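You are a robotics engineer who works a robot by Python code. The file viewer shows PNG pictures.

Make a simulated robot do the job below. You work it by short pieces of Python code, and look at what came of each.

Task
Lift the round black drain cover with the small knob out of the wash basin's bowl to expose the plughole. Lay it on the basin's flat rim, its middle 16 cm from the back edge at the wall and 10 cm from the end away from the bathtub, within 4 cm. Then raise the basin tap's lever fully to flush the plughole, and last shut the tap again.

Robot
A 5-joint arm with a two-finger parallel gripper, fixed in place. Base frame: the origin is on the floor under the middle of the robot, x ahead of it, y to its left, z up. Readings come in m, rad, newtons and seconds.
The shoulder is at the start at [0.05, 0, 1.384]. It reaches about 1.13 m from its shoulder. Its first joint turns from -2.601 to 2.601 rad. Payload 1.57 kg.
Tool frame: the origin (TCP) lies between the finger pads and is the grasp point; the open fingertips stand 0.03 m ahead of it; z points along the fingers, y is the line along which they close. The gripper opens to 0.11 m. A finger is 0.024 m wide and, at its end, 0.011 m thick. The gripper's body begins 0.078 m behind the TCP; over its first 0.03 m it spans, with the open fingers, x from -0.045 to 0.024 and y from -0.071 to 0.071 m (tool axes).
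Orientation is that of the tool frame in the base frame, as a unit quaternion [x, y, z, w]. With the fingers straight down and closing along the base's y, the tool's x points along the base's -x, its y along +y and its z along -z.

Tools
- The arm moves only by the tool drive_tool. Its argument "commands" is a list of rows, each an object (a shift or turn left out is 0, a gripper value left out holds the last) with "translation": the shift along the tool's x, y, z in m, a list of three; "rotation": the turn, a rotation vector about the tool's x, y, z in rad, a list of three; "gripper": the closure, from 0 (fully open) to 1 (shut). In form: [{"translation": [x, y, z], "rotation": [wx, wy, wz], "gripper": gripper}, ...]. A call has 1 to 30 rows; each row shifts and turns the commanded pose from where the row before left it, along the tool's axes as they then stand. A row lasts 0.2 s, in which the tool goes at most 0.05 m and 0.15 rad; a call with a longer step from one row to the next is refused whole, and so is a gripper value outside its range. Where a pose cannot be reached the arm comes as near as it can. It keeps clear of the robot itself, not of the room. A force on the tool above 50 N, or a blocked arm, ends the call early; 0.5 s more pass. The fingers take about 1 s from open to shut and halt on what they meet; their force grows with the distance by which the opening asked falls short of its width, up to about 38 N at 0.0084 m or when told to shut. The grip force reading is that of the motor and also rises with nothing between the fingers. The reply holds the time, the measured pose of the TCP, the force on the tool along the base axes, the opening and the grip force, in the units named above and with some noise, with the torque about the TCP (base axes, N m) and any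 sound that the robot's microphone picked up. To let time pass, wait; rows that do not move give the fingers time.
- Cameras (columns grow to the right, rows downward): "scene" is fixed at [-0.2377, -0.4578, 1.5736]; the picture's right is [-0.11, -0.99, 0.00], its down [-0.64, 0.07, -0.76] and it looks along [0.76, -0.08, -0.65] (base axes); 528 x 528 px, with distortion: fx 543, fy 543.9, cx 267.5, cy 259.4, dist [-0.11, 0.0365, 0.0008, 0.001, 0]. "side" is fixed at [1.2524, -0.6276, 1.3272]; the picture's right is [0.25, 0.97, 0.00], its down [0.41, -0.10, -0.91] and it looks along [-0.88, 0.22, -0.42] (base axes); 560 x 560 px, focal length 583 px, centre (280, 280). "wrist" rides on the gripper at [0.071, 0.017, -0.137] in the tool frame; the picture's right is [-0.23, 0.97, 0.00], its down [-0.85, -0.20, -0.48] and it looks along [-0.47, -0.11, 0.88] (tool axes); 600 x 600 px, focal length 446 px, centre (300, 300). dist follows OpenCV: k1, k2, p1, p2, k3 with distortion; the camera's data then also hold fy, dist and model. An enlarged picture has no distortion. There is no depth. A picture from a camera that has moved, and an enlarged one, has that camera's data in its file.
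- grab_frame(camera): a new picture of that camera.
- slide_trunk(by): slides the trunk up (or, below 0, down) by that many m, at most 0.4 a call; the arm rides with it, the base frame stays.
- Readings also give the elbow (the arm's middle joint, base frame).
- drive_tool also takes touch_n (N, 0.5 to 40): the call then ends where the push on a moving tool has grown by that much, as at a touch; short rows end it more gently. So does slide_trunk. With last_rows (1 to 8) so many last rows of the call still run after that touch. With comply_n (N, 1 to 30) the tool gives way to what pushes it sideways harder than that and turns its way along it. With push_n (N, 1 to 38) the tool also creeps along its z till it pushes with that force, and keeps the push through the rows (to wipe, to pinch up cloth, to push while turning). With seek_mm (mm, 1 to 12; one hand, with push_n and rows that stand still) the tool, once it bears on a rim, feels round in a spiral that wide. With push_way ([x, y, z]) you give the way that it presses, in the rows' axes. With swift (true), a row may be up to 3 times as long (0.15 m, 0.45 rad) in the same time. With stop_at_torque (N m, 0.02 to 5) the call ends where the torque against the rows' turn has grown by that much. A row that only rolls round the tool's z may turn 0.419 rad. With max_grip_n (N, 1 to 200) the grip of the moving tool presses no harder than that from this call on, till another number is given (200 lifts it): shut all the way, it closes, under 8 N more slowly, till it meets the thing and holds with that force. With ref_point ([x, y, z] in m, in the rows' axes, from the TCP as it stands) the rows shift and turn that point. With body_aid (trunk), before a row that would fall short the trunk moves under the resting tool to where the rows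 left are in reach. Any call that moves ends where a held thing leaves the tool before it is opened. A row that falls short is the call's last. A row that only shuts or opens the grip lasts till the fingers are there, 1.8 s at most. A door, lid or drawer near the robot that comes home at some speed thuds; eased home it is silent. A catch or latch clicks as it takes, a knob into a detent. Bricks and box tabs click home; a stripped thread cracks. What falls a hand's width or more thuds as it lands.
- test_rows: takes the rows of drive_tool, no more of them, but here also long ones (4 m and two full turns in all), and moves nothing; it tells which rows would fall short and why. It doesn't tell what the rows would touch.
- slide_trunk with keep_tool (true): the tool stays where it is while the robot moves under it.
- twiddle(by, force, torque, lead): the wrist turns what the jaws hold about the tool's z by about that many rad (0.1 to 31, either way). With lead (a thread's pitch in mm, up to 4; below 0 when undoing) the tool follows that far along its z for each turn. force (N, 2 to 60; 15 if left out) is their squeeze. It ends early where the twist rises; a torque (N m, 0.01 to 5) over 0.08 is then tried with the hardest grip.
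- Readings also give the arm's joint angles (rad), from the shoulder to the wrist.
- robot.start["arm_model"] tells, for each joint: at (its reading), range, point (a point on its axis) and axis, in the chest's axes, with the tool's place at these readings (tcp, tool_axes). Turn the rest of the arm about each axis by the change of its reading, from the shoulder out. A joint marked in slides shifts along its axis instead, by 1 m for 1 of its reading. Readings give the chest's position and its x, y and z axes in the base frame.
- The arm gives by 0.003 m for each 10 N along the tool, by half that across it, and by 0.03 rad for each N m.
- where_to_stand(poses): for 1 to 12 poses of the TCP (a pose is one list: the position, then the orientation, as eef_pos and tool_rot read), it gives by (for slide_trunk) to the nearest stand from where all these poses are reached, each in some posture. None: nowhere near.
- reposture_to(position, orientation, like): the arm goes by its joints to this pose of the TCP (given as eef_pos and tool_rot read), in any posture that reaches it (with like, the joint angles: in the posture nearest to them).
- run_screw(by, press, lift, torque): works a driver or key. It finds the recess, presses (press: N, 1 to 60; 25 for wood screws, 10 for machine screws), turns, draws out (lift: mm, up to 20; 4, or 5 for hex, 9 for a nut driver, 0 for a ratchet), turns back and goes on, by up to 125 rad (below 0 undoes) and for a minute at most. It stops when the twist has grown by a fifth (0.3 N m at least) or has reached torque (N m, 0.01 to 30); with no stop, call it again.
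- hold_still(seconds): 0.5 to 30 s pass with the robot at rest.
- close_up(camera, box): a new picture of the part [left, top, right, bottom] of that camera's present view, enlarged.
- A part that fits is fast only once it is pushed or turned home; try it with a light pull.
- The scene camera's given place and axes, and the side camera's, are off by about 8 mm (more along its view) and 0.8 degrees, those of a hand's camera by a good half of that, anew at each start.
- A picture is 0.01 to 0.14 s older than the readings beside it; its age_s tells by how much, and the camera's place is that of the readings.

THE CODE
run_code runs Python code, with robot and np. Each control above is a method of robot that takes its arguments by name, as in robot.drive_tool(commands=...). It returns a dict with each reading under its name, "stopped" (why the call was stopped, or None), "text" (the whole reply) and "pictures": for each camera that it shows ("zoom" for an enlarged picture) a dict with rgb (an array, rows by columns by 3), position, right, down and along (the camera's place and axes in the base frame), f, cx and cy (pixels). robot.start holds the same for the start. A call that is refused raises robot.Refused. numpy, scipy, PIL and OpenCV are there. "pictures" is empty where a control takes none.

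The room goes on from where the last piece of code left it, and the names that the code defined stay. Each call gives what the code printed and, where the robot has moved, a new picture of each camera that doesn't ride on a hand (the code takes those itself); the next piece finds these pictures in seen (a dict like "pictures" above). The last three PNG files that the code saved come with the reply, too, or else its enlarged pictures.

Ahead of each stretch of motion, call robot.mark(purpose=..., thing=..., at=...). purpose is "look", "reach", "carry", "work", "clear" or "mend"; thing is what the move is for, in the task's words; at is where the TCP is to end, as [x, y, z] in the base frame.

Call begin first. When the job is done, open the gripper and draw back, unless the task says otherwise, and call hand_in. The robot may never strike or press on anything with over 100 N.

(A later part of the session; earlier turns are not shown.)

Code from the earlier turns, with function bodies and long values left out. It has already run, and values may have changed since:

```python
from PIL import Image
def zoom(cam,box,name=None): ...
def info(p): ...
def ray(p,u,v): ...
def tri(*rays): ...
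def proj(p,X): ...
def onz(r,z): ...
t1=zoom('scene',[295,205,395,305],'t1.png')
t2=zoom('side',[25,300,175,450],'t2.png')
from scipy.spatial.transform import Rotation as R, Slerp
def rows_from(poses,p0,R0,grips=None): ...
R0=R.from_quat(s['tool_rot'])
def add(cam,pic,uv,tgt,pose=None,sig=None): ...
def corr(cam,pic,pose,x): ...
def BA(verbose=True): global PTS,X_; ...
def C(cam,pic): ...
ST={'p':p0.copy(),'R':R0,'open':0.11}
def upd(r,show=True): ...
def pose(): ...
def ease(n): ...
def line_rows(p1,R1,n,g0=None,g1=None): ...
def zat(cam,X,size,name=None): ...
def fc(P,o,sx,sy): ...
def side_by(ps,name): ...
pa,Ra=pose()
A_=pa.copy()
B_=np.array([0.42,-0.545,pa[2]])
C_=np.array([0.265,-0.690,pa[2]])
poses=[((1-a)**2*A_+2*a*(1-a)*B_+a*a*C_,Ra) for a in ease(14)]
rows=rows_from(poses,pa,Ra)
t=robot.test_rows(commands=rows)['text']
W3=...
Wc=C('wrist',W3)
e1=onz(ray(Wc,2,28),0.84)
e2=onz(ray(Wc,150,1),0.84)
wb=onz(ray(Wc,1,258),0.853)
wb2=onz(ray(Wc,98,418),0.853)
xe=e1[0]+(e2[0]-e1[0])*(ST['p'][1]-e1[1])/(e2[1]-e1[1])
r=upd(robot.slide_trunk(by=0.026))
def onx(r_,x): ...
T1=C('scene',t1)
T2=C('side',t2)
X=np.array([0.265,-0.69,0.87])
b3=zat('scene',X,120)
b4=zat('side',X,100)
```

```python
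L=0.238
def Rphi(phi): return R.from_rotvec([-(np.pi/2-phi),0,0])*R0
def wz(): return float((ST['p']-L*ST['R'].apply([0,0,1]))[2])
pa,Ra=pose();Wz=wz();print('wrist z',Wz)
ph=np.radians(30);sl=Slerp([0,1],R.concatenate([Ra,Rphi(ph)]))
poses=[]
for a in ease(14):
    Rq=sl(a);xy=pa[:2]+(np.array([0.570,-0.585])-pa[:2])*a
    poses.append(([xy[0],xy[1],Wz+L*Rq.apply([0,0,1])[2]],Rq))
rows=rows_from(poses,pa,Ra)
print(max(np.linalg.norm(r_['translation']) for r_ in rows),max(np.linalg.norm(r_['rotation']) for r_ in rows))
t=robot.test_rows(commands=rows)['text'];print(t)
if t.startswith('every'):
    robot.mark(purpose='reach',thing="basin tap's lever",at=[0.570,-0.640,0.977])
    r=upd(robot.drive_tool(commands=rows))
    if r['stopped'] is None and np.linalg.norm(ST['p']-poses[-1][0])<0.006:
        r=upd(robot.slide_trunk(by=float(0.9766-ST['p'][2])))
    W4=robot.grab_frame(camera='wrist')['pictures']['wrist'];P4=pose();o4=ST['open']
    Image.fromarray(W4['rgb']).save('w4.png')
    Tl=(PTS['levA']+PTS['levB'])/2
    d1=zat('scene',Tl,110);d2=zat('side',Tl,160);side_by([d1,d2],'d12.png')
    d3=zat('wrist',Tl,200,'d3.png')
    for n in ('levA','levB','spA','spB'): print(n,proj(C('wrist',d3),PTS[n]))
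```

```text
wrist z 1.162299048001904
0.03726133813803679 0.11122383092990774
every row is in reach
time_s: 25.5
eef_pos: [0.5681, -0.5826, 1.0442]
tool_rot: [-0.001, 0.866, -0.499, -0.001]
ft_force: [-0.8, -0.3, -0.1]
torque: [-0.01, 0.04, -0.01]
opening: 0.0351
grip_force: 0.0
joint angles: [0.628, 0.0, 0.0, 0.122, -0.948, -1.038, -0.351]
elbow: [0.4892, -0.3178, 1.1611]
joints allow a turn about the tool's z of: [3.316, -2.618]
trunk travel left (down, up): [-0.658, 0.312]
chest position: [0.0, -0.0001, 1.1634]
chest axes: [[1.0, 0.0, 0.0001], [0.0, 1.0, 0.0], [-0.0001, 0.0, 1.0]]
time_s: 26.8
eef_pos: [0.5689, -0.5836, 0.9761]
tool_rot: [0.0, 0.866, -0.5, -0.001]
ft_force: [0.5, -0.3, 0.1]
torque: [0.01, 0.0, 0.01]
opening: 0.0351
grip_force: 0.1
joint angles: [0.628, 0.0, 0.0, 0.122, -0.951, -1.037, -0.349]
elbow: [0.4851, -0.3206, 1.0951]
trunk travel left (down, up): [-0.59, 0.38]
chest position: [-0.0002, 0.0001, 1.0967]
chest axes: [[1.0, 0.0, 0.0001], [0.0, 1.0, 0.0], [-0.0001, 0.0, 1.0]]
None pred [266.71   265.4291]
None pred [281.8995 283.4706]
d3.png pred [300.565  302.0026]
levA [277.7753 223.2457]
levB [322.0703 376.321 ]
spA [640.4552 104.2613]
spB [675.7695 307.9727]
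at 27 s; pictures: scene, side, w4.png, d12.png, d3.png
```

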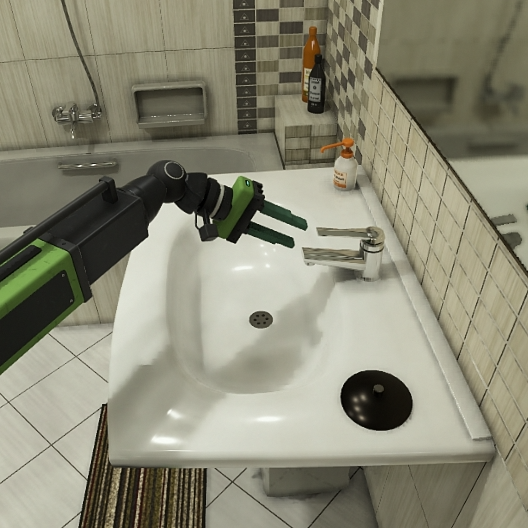

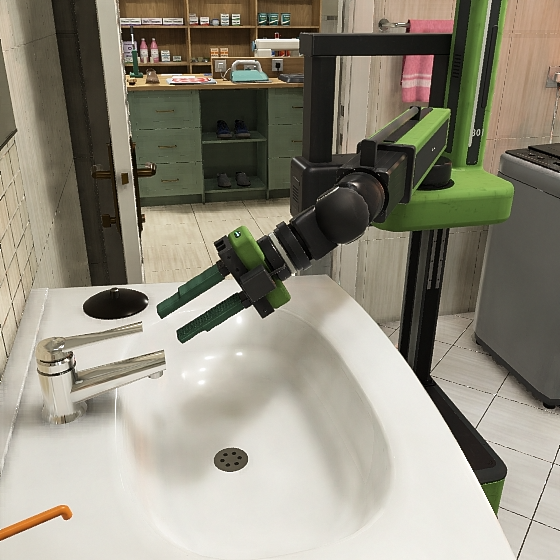

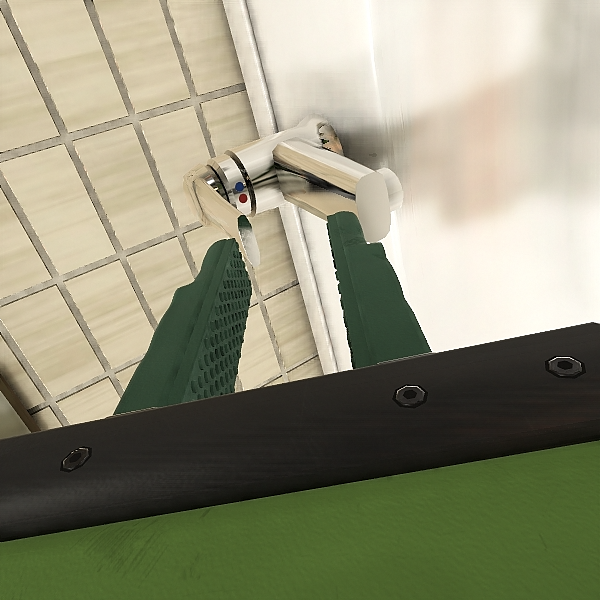

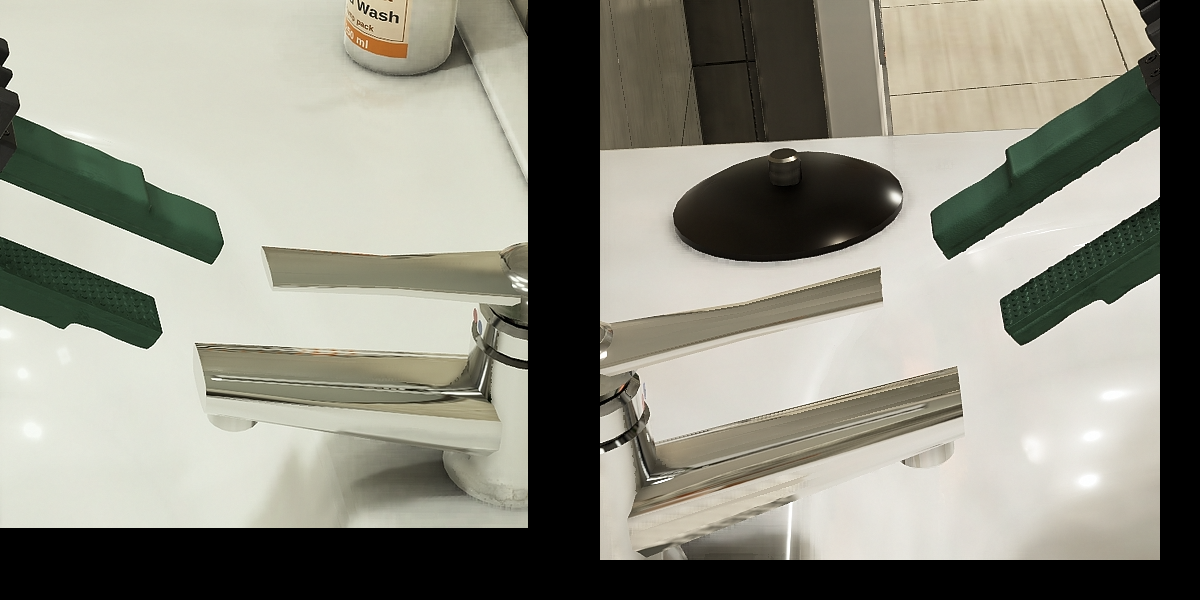

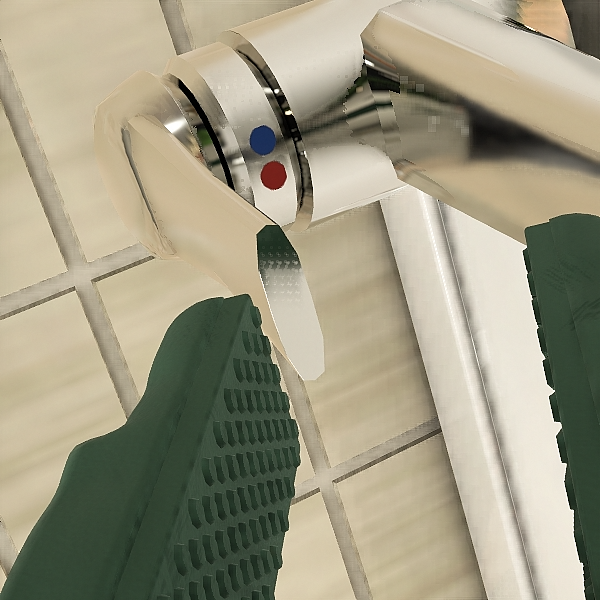

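```python
from scipy.optimize import brentq
H=np.array([-0.756,0.937]);XL=0.570
def pose_E(Ey,Ez,Wz,side=1):
    h=side*ST['open']/2
    phi=brentq(lambda f:Wz-(L+0.03)*np.sin(f)-h*np.cos(f)-Ez,-0.3,1.2)
    Rq=Rphi(phi);return np.array([XL,Ey,Ez])-Rq.apply([0,h,0.03]),Rq
def Enow(side=1): return ST['p']+ST['R'].apply([0,side*ST['open']/2,0.03])
rows=line_rows([XL,-0.642,ST['p'][2]],ST['R'],5)
t=robot.test_rows(commands=rows)['text'];print(t);assert t.startswith('every')
r=upd(robot.drive_tool(commands=rows))
assert r['stopped'] is None and np.linalg.norm(r['ft_force'])<3
E=Enow();rad=np.linalg.norm(E[1:]-H);b0=np.arctan2(E[2]-H[1],E[1]-H[0]);Wz=wz();print(E,rad,np.degrees(b0),Wz)
poses=[pose_E(*(H+rad*np.array([np.cos(b),np.sin(b)])),Wz) for b in b0+np.radians(1.5)*np.arange(1,31)]
rows=rows_from(poses,*pose())
t=robot.test_rows(commands=rows)['text'];print(t);assert t.startswith('every')
robot.mark(purpose='work',thing="basin tap's lever (raise it fully)",at=[float(a) for a in poses[22][0]])
r=upd(robot.drive_tool(commands=rows,touch_n=10))
E=Enow();print(E,np.linalg.norm(E[1:]-H),np.degrees(np.arctan2(E[2]-H[1],E[1]-H[0])))
Xc=[0.57,-0.69,0.96]
d1=zat('scene',Xc,110);d2=zat('side',Xc,160);side_by([d1,d2],'d12.png')
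W5=robot.grab_frame(camera='wrist')['pictures']['wrist'];Image.fromarray(W5['rgb']).save('w5.png')
```

```text
every row is in reach
time_s: 28.3
eef_pos: [0.5714, -0.6437, 0.9765]
tool_rot: [0.0, 0.867, -0.499, -0.002]
ft_force: [0.4, -0.2, 0.2]
torque: [0.02, 0.02, -0.03]
opening: 0.0351
grip_force: 0.1
joint angles: [0.698, 0.0, 0.0, 0.161, -0.922, -0.983, -0.401]
elbow: [0.4927, -0.371, 1.0962]
joints allow a turn about the tool's z of: [3.316, -2.618]
trunk travel left (down, up): [-0.59, 0.38]
chest position: [-0.0002, 0.0001, 1.0968]
chest axes: [[1.0, 0.0, 0.0001], [0.0, 1.0, 0.0], [-0.0001, 0.0, 1.0]]
[ 0.5713 -0.6608  0.9463] 0.09562507639330495 5.554053442540331 1.096055820260739
every row is in reach
time_s: 34.6
eef_pos: [0.569, -0.6609, 1.0269]
tool_rot: [-0.003, 0.803, -0.597, 0.002]
ft_force: [0.1, 1.7, -1.0]
torque: [0.04, 0.01, -0.02]
opening: 0.0353
grip_force: 1.2
joint angles: [0.698, 0.0, 0.0, 0.154, -1.199, -0.902, -0.237]
elbow: [0.4914, -0.3695, 1.0966]
joints allow a turn about the tool's z of: [3.142, -2.618]
trunk travel left (down, up): [-0.591, 0.379]
chest position: [-0.0001, 0.0001, 1.0968]
chest axes: [[1.0, 0.0, 0.0], [0.0, 1.0, 0.0], [0.0, 0.0, 1.0]]
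stopped in row 29: the force on the tool changed by as much as was asked; the commanded pose now lies on the row's line, as far along as the tool got
[ 0.5692 -0.6845  1.0014] 0.09616524654851792 42.0075929800973
None pred [263.1658 266.7708]
None pred [280.4432 281.1955]
at 35 s; pictures: scene, side, d12.png, w5.png
```

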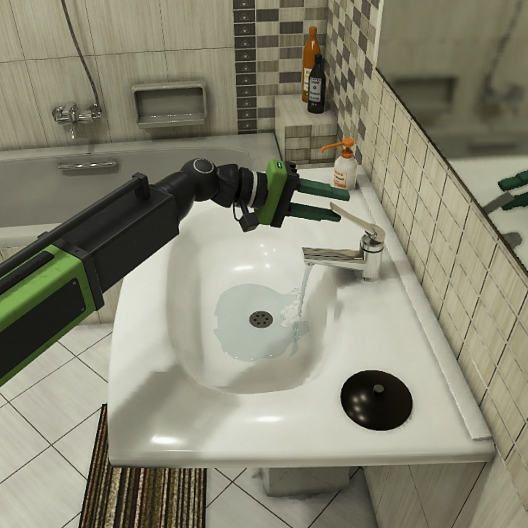

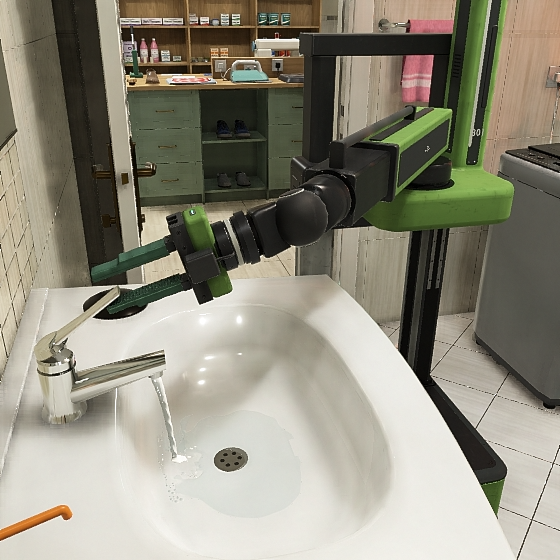

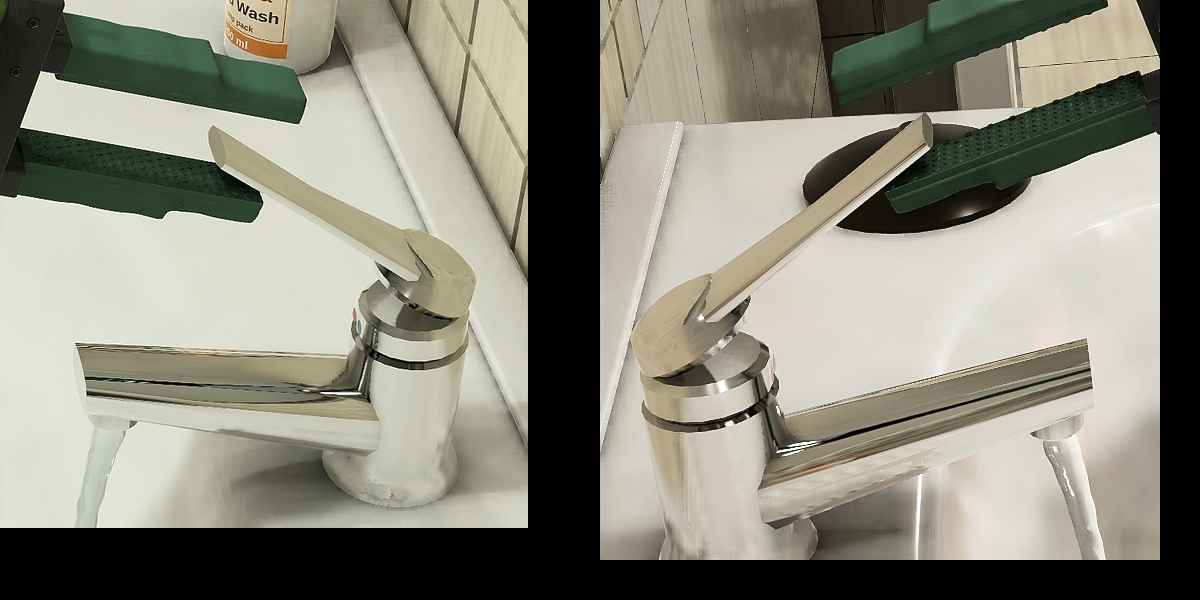

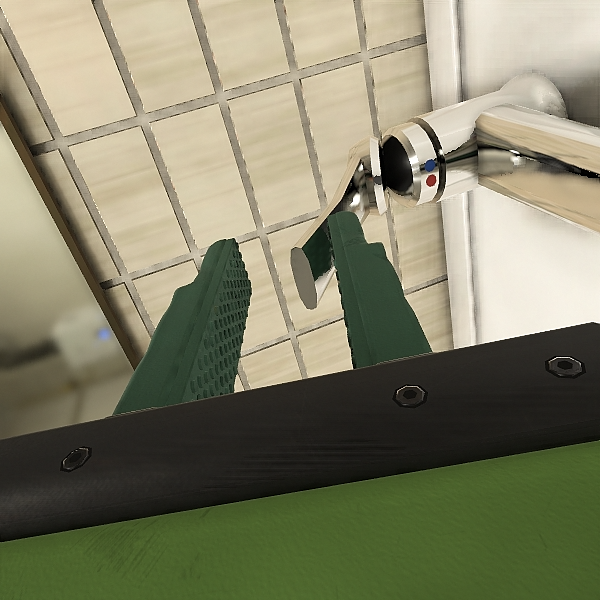

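```python
D1=C('scene',d1);D2=C('side',d2);Wc=C('wrist',W5)
Tup,e=tri(ray(D1,217,146),ray(D2,328,131),ray(Wc,304,278));print(Tup,e)
rootp=onx(ray(D2,104,322),0.5864);rootm=onx(ray(D1,420,281),0.5526);print(rootp,rootm)
root1=(rootp+rootm)[1:]/2;root0=np.array([-0.7425,0.9512]);T0=np.array([-0.6426,0.9655])
an=lambda v:np.arctan2(v[1],v[0])
th=an(Tup[1:]-root1)-an(T0-root0);print('turned',np.degrees(th),np.linalg.norm(Tup[1:]-root1),np.linalg.norm(T0-root0))
rot=lambda a:np.array([[np.cos(a),-np.sin(a)],[np.sin(a),np.cos(a)]])
Hh=np.linalg.solve(np.eye(2)-rot(th),Tup[1:]-rot(th)@T0);print('hinge',Hh)
print('tip in tool',ST['R'].inv().apply(Tup-ST['p']))
```

```text
[ 0.5707 -0.667   1.0194] [2.1596048583911177e-05, 0.0004382446428834589, 0.0004462744262609036]
[ 0.5864 -0.7497  0.9605] [ 0.5526 -0.7492  0.9606]
turned 27.375015794035395 0.1012544760500928 0.10091828377454712
hinge [-0.7655  0.9422]
tip in tool [-0.0017  0.0054  0.0081]
at 35 s; pictures: none, as the robot has not moved
```

```python
robot.mark(purpose='work',thing='flush the plughole',at=[float(a) for a in ST['p']])
r=upd(robot.hold_still(seconds=2.0))
Sf=robot.grab_frame(camera='side')['pictures']['side'];Image.fromarray(Sf['rgb']).save('flush.png')
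U=Enow(-1);Wz=wz()
r0=np.linalg.norm(U[1:]-Hh);a0=an(U[1:]-Hh);Uend=np.array([-0.6636,0.9666]);r1=np.linalg.norm(Uend-Hh);a1_=an(Uend-Hh)
print(U,r0,np.degrees(a0),r1,np.degrees(a1_))
angs=list(np.linspace(a0,a1_+np.radians(2.5),16)[1:])+list(a1_+np.radians(2.5)-np.radians(1.0)*np.arange(1,9))
poses=[]
for a in angs:
    rr=r0+(r1-r0)*min(1,(a0-a)/(a0-a1_))
    poses.append(pose_E(*(Hh+rr*np.array([np.cos(a),np.sin(a)])),Wz,-1))
rows=rows_from(poses,*pose())
t=robot.test_rows(commands=rows)['text'];print(t);assert t.startswith('every')
robot.mark(purpose='work',thing="basin tap's lever (shut the tap)",at=[float(a) for a in poses[17][0]])
r=upd(robot.drive_tool(commands=rows,touch_n=8))
print(Enow(-1))
d1=zoom('scene',[295,205,395,305]);d2=zoom('side',[25,300,175,450]);side_by([d1,d2],'d12.png')
W6=robot.grab_frame(camera='wrist')['pictures']['wrist'];Image.fromarray(W6['rgb']).save('w6.png')
for n in ('levA','levB'): print(n,proj(C('wrist',W6),PTS[n]))
```

```text
time_s: 37.6
eef_pos: [0.569, -0.6608, 1.027]
tool_rot: [-0.003, 0.802, -0.597, 0.002]
ft_force: [0.3, 0.8, -1.3]
mean force: [-0.26, 0.34, -1.77]
torque: [0.05, 0.0, 0.02]
opening: 0.0353
grip_force: 1.3
joint angles: [0.696, 0.0, 0.0, 0.154, -1.199, -0.902, -0.236]
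elbow: [0.4918, -0.369, 1.0984]
trunk travel left (down, up): [-0.591, 0.379]
chest position: [-0.0001, -0.0, 1.0968]
chest axes: [[1.0, 0.0, 0.0], [0.0, 1.0, 0.0001], [0.0, -0.0001, 1.0]]
[ 0.5692 -0.6946  1.0353] 0.11695895534198186 52.71289183494261 0.10472742241192141 13.446452032602853
every row is in reach
time_s: 43.0
eef_pos: [0.5693, -0.6277, 0.9673]
tool_rot: [0.001, 0.879, -0.478, 0.002]
ft_force: [-1.8, -0.5, 1.1]
torque: [-0.09, -0.04, -0.05]
opening: 0.0353
grip_force: 0.7
joint angles: [0.691, 0.0, 0.0, 0.152, -0.871, -1.005, -0.419]
elbow: [0.4905, -0.3648, 1.0986]
joints allow a turn about the tool's z of: [3.316, -2.443]
trunk travel left (down, up): [-0.591, 0.379]
chest position: [-0.0004, 0.0002, 1.0968]
chest axes: [[1.0, 0.0, 0.0003], [0.0, 1.0, -0.0001], [-0.0003, 0.0001, 1.0]]
stopped in row 23: the force on the tool changed by as much as was asked; the commanded pose now lies on the row's line, as far along as the tool got
[ 0.5693 -0.6625  0.9658]
levA [265.9245 246.1223]
levB [283.0105 306.8315]
at 44 s; pictures: scene, side, flush.png, d12.png, w6.png
```

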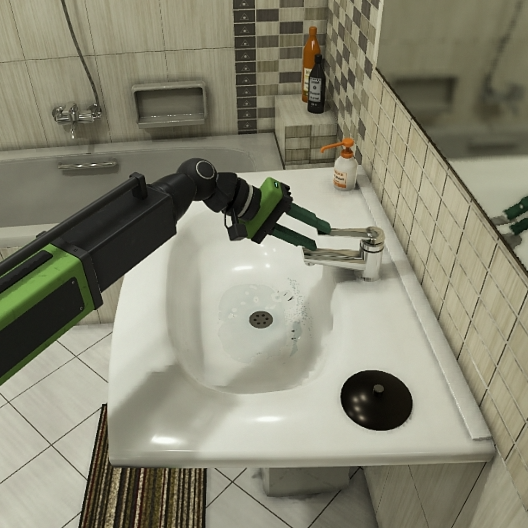

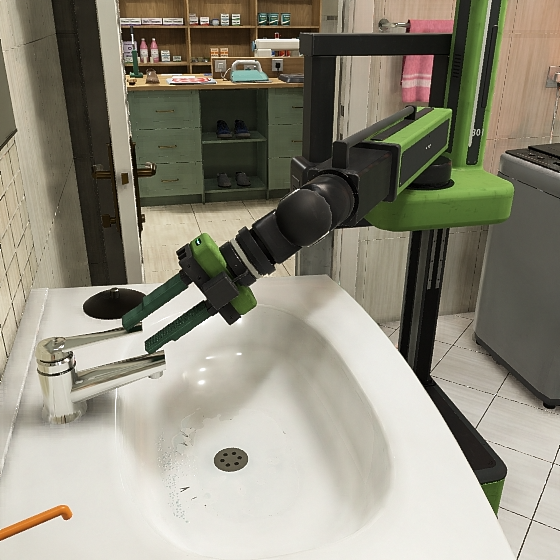

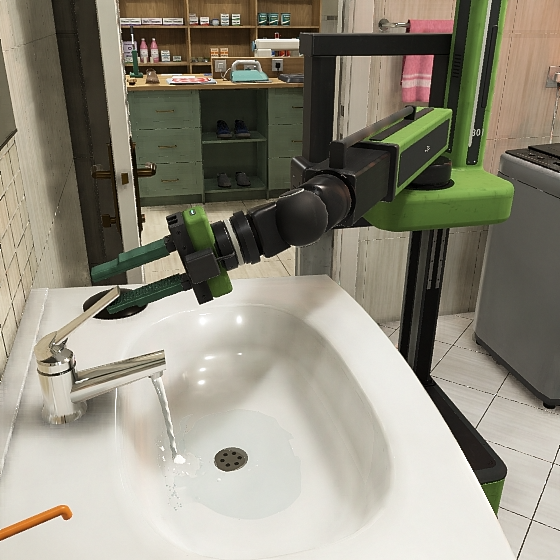

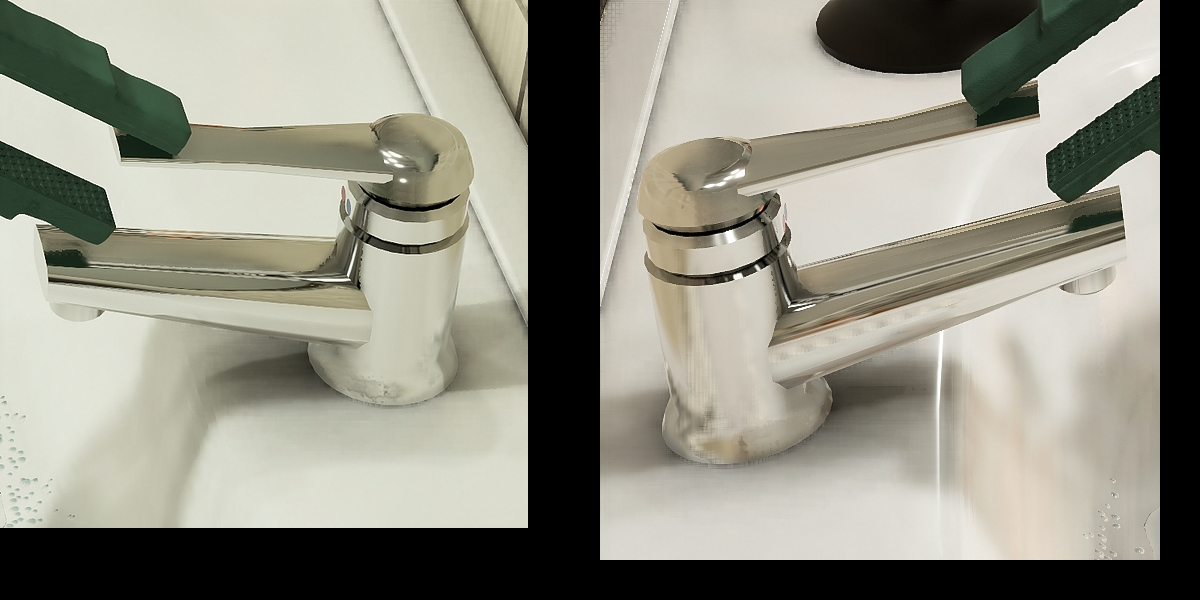

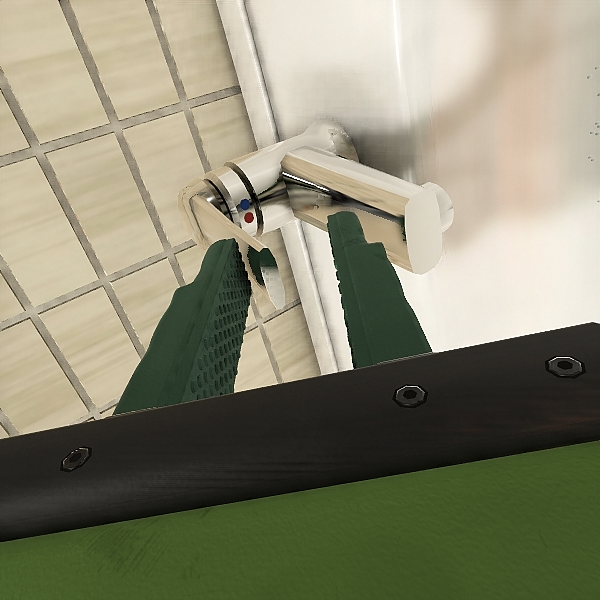

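```python
pa,Ra=pose();Wz=wz();goal=np.array([0.570,-0.470,1.045])
poses=[];gr=[]
for a in ease(9):
    q_=pa+(goal-pa)*a
    poses.append((q_,Rphi(np.arcsin((Wz-q_[2])/L))))
    gr.append(None if a<0.5 else 0.68*(1-(a-0.5)/0.5))
rows=rows_from(poses,pa,Ra,gr)
t=robot.test_rows(commands=rows)['text'];print(t);assert t.startswith('every')
robot.mark(purpose='clear',thing="basin tap's lever",at=[float(a) for a in goal])
r=upd(robot.drive_tool(commands=rows))
d1=zoom('scene',[295,205,395,305]);d2=zoom('side',[25,300,175,450]);side_by([d1,d2],'d12.png')
X=np.array([0.265,-0.69,0.87])
b3=zat('scene',X,120);b4=zat('side',X,100);side_by([b3,b4],'b34.png')
Kf,e=tri(ray(C('scene',b3),267,246),ray(C('side',b4),278,252));print('knob (if unmoved in the pictures)',Kf,e,'from end',Kf[0]-xe,'from wall',Kf[1]-wb[1])
```

```text
every row is in reach
time_s: 47.2
eef_pos: [0.5704, -0.4708, 1.044]
tool_rot: [0.001, 0.78, -0.625, -0.001]
ft_force: [-0.3, 0.0, -1.0]
torque: [0.03, 0.02, 0.01]
opening: 0.1099
grip_force: 0.0
joint angles: [0.429, 0.0, 0.0, 0.052, -1.33, -1.154, -0.099]
elbow: [0.4794, -0.1948, 1.094]
joints allow a turn about the tool's z of: [2.967, -2.793]
trunk travel left (down, up): [-0.591, 0.379]
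chest position: [-0.0002, 0.0001, 1.0969]
chest axes: [[1.0, 0.0, 0.0001], [0.0, 1.0, 0.0], [-0.0001, 0.0, 1.0]]
None pred [263.8124 261.5203]
None pred [280.0925 283.2858]
knob (if unmoved in the pictures) [ 0.2641 -0.6895  0.8807] [1.3807532912147025e-05, 1.380753291217804e-05] from end 0.09734444674840448 from wall 0.16124430851604332
at 47 s; pictures: scene, side, d12.png, b34.png
```

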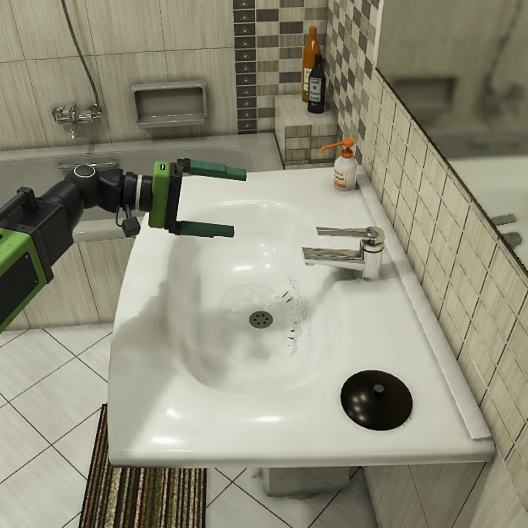

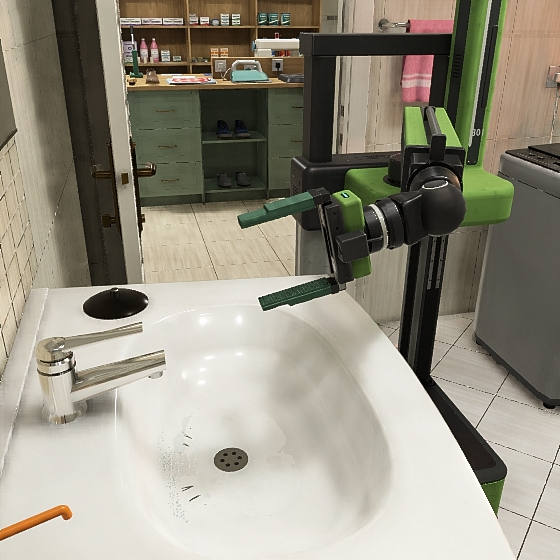

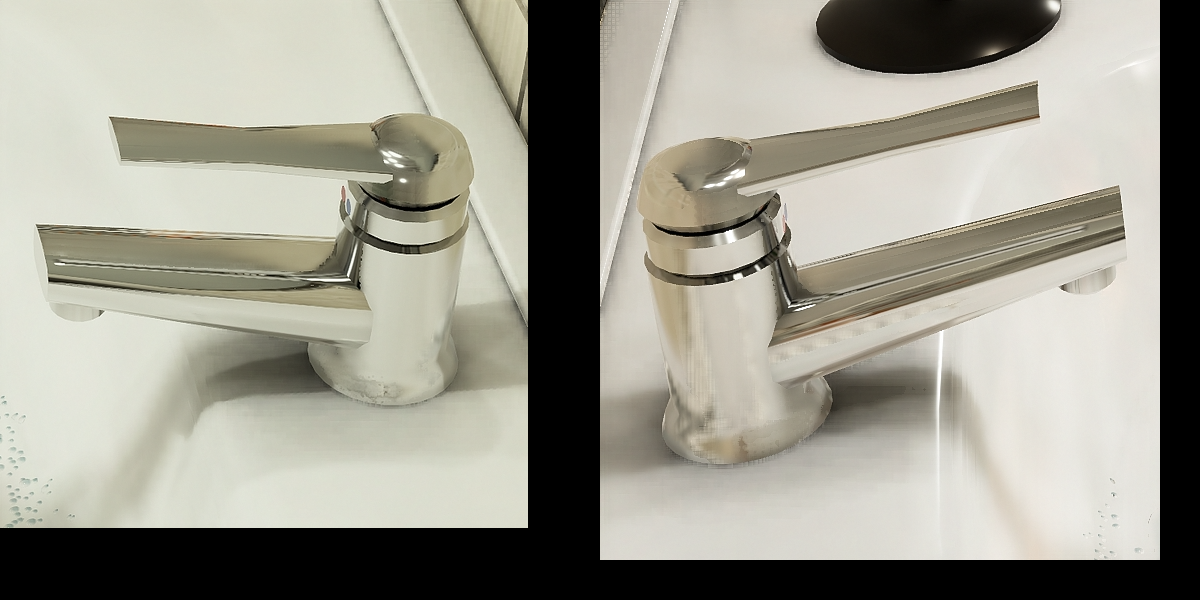

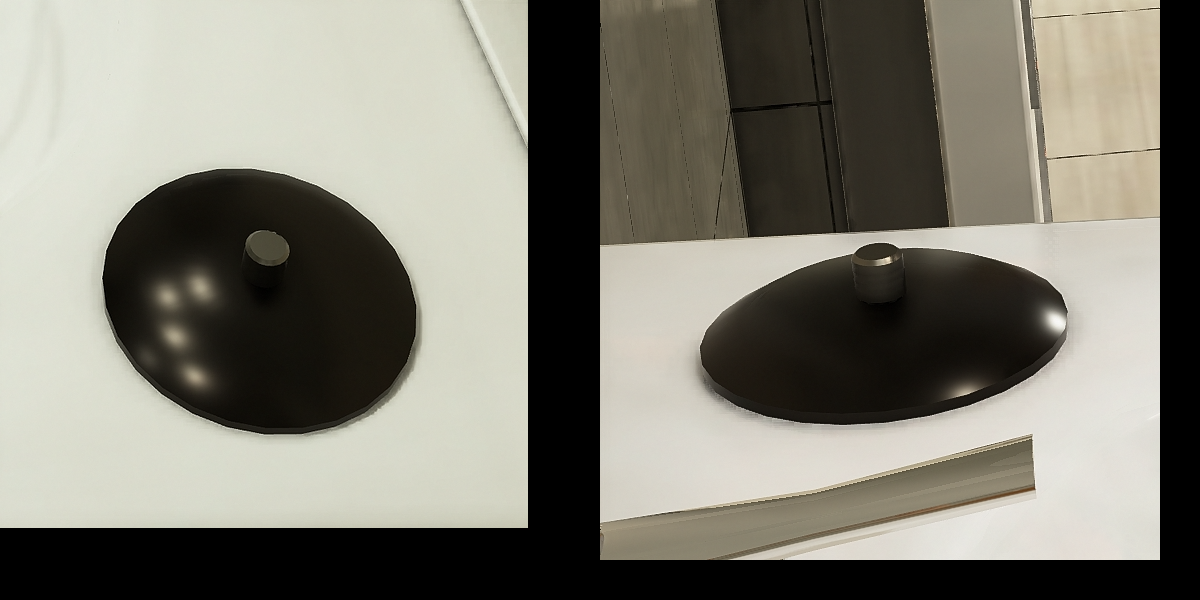

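Request:
hand_in()

```text
Handed in.
```

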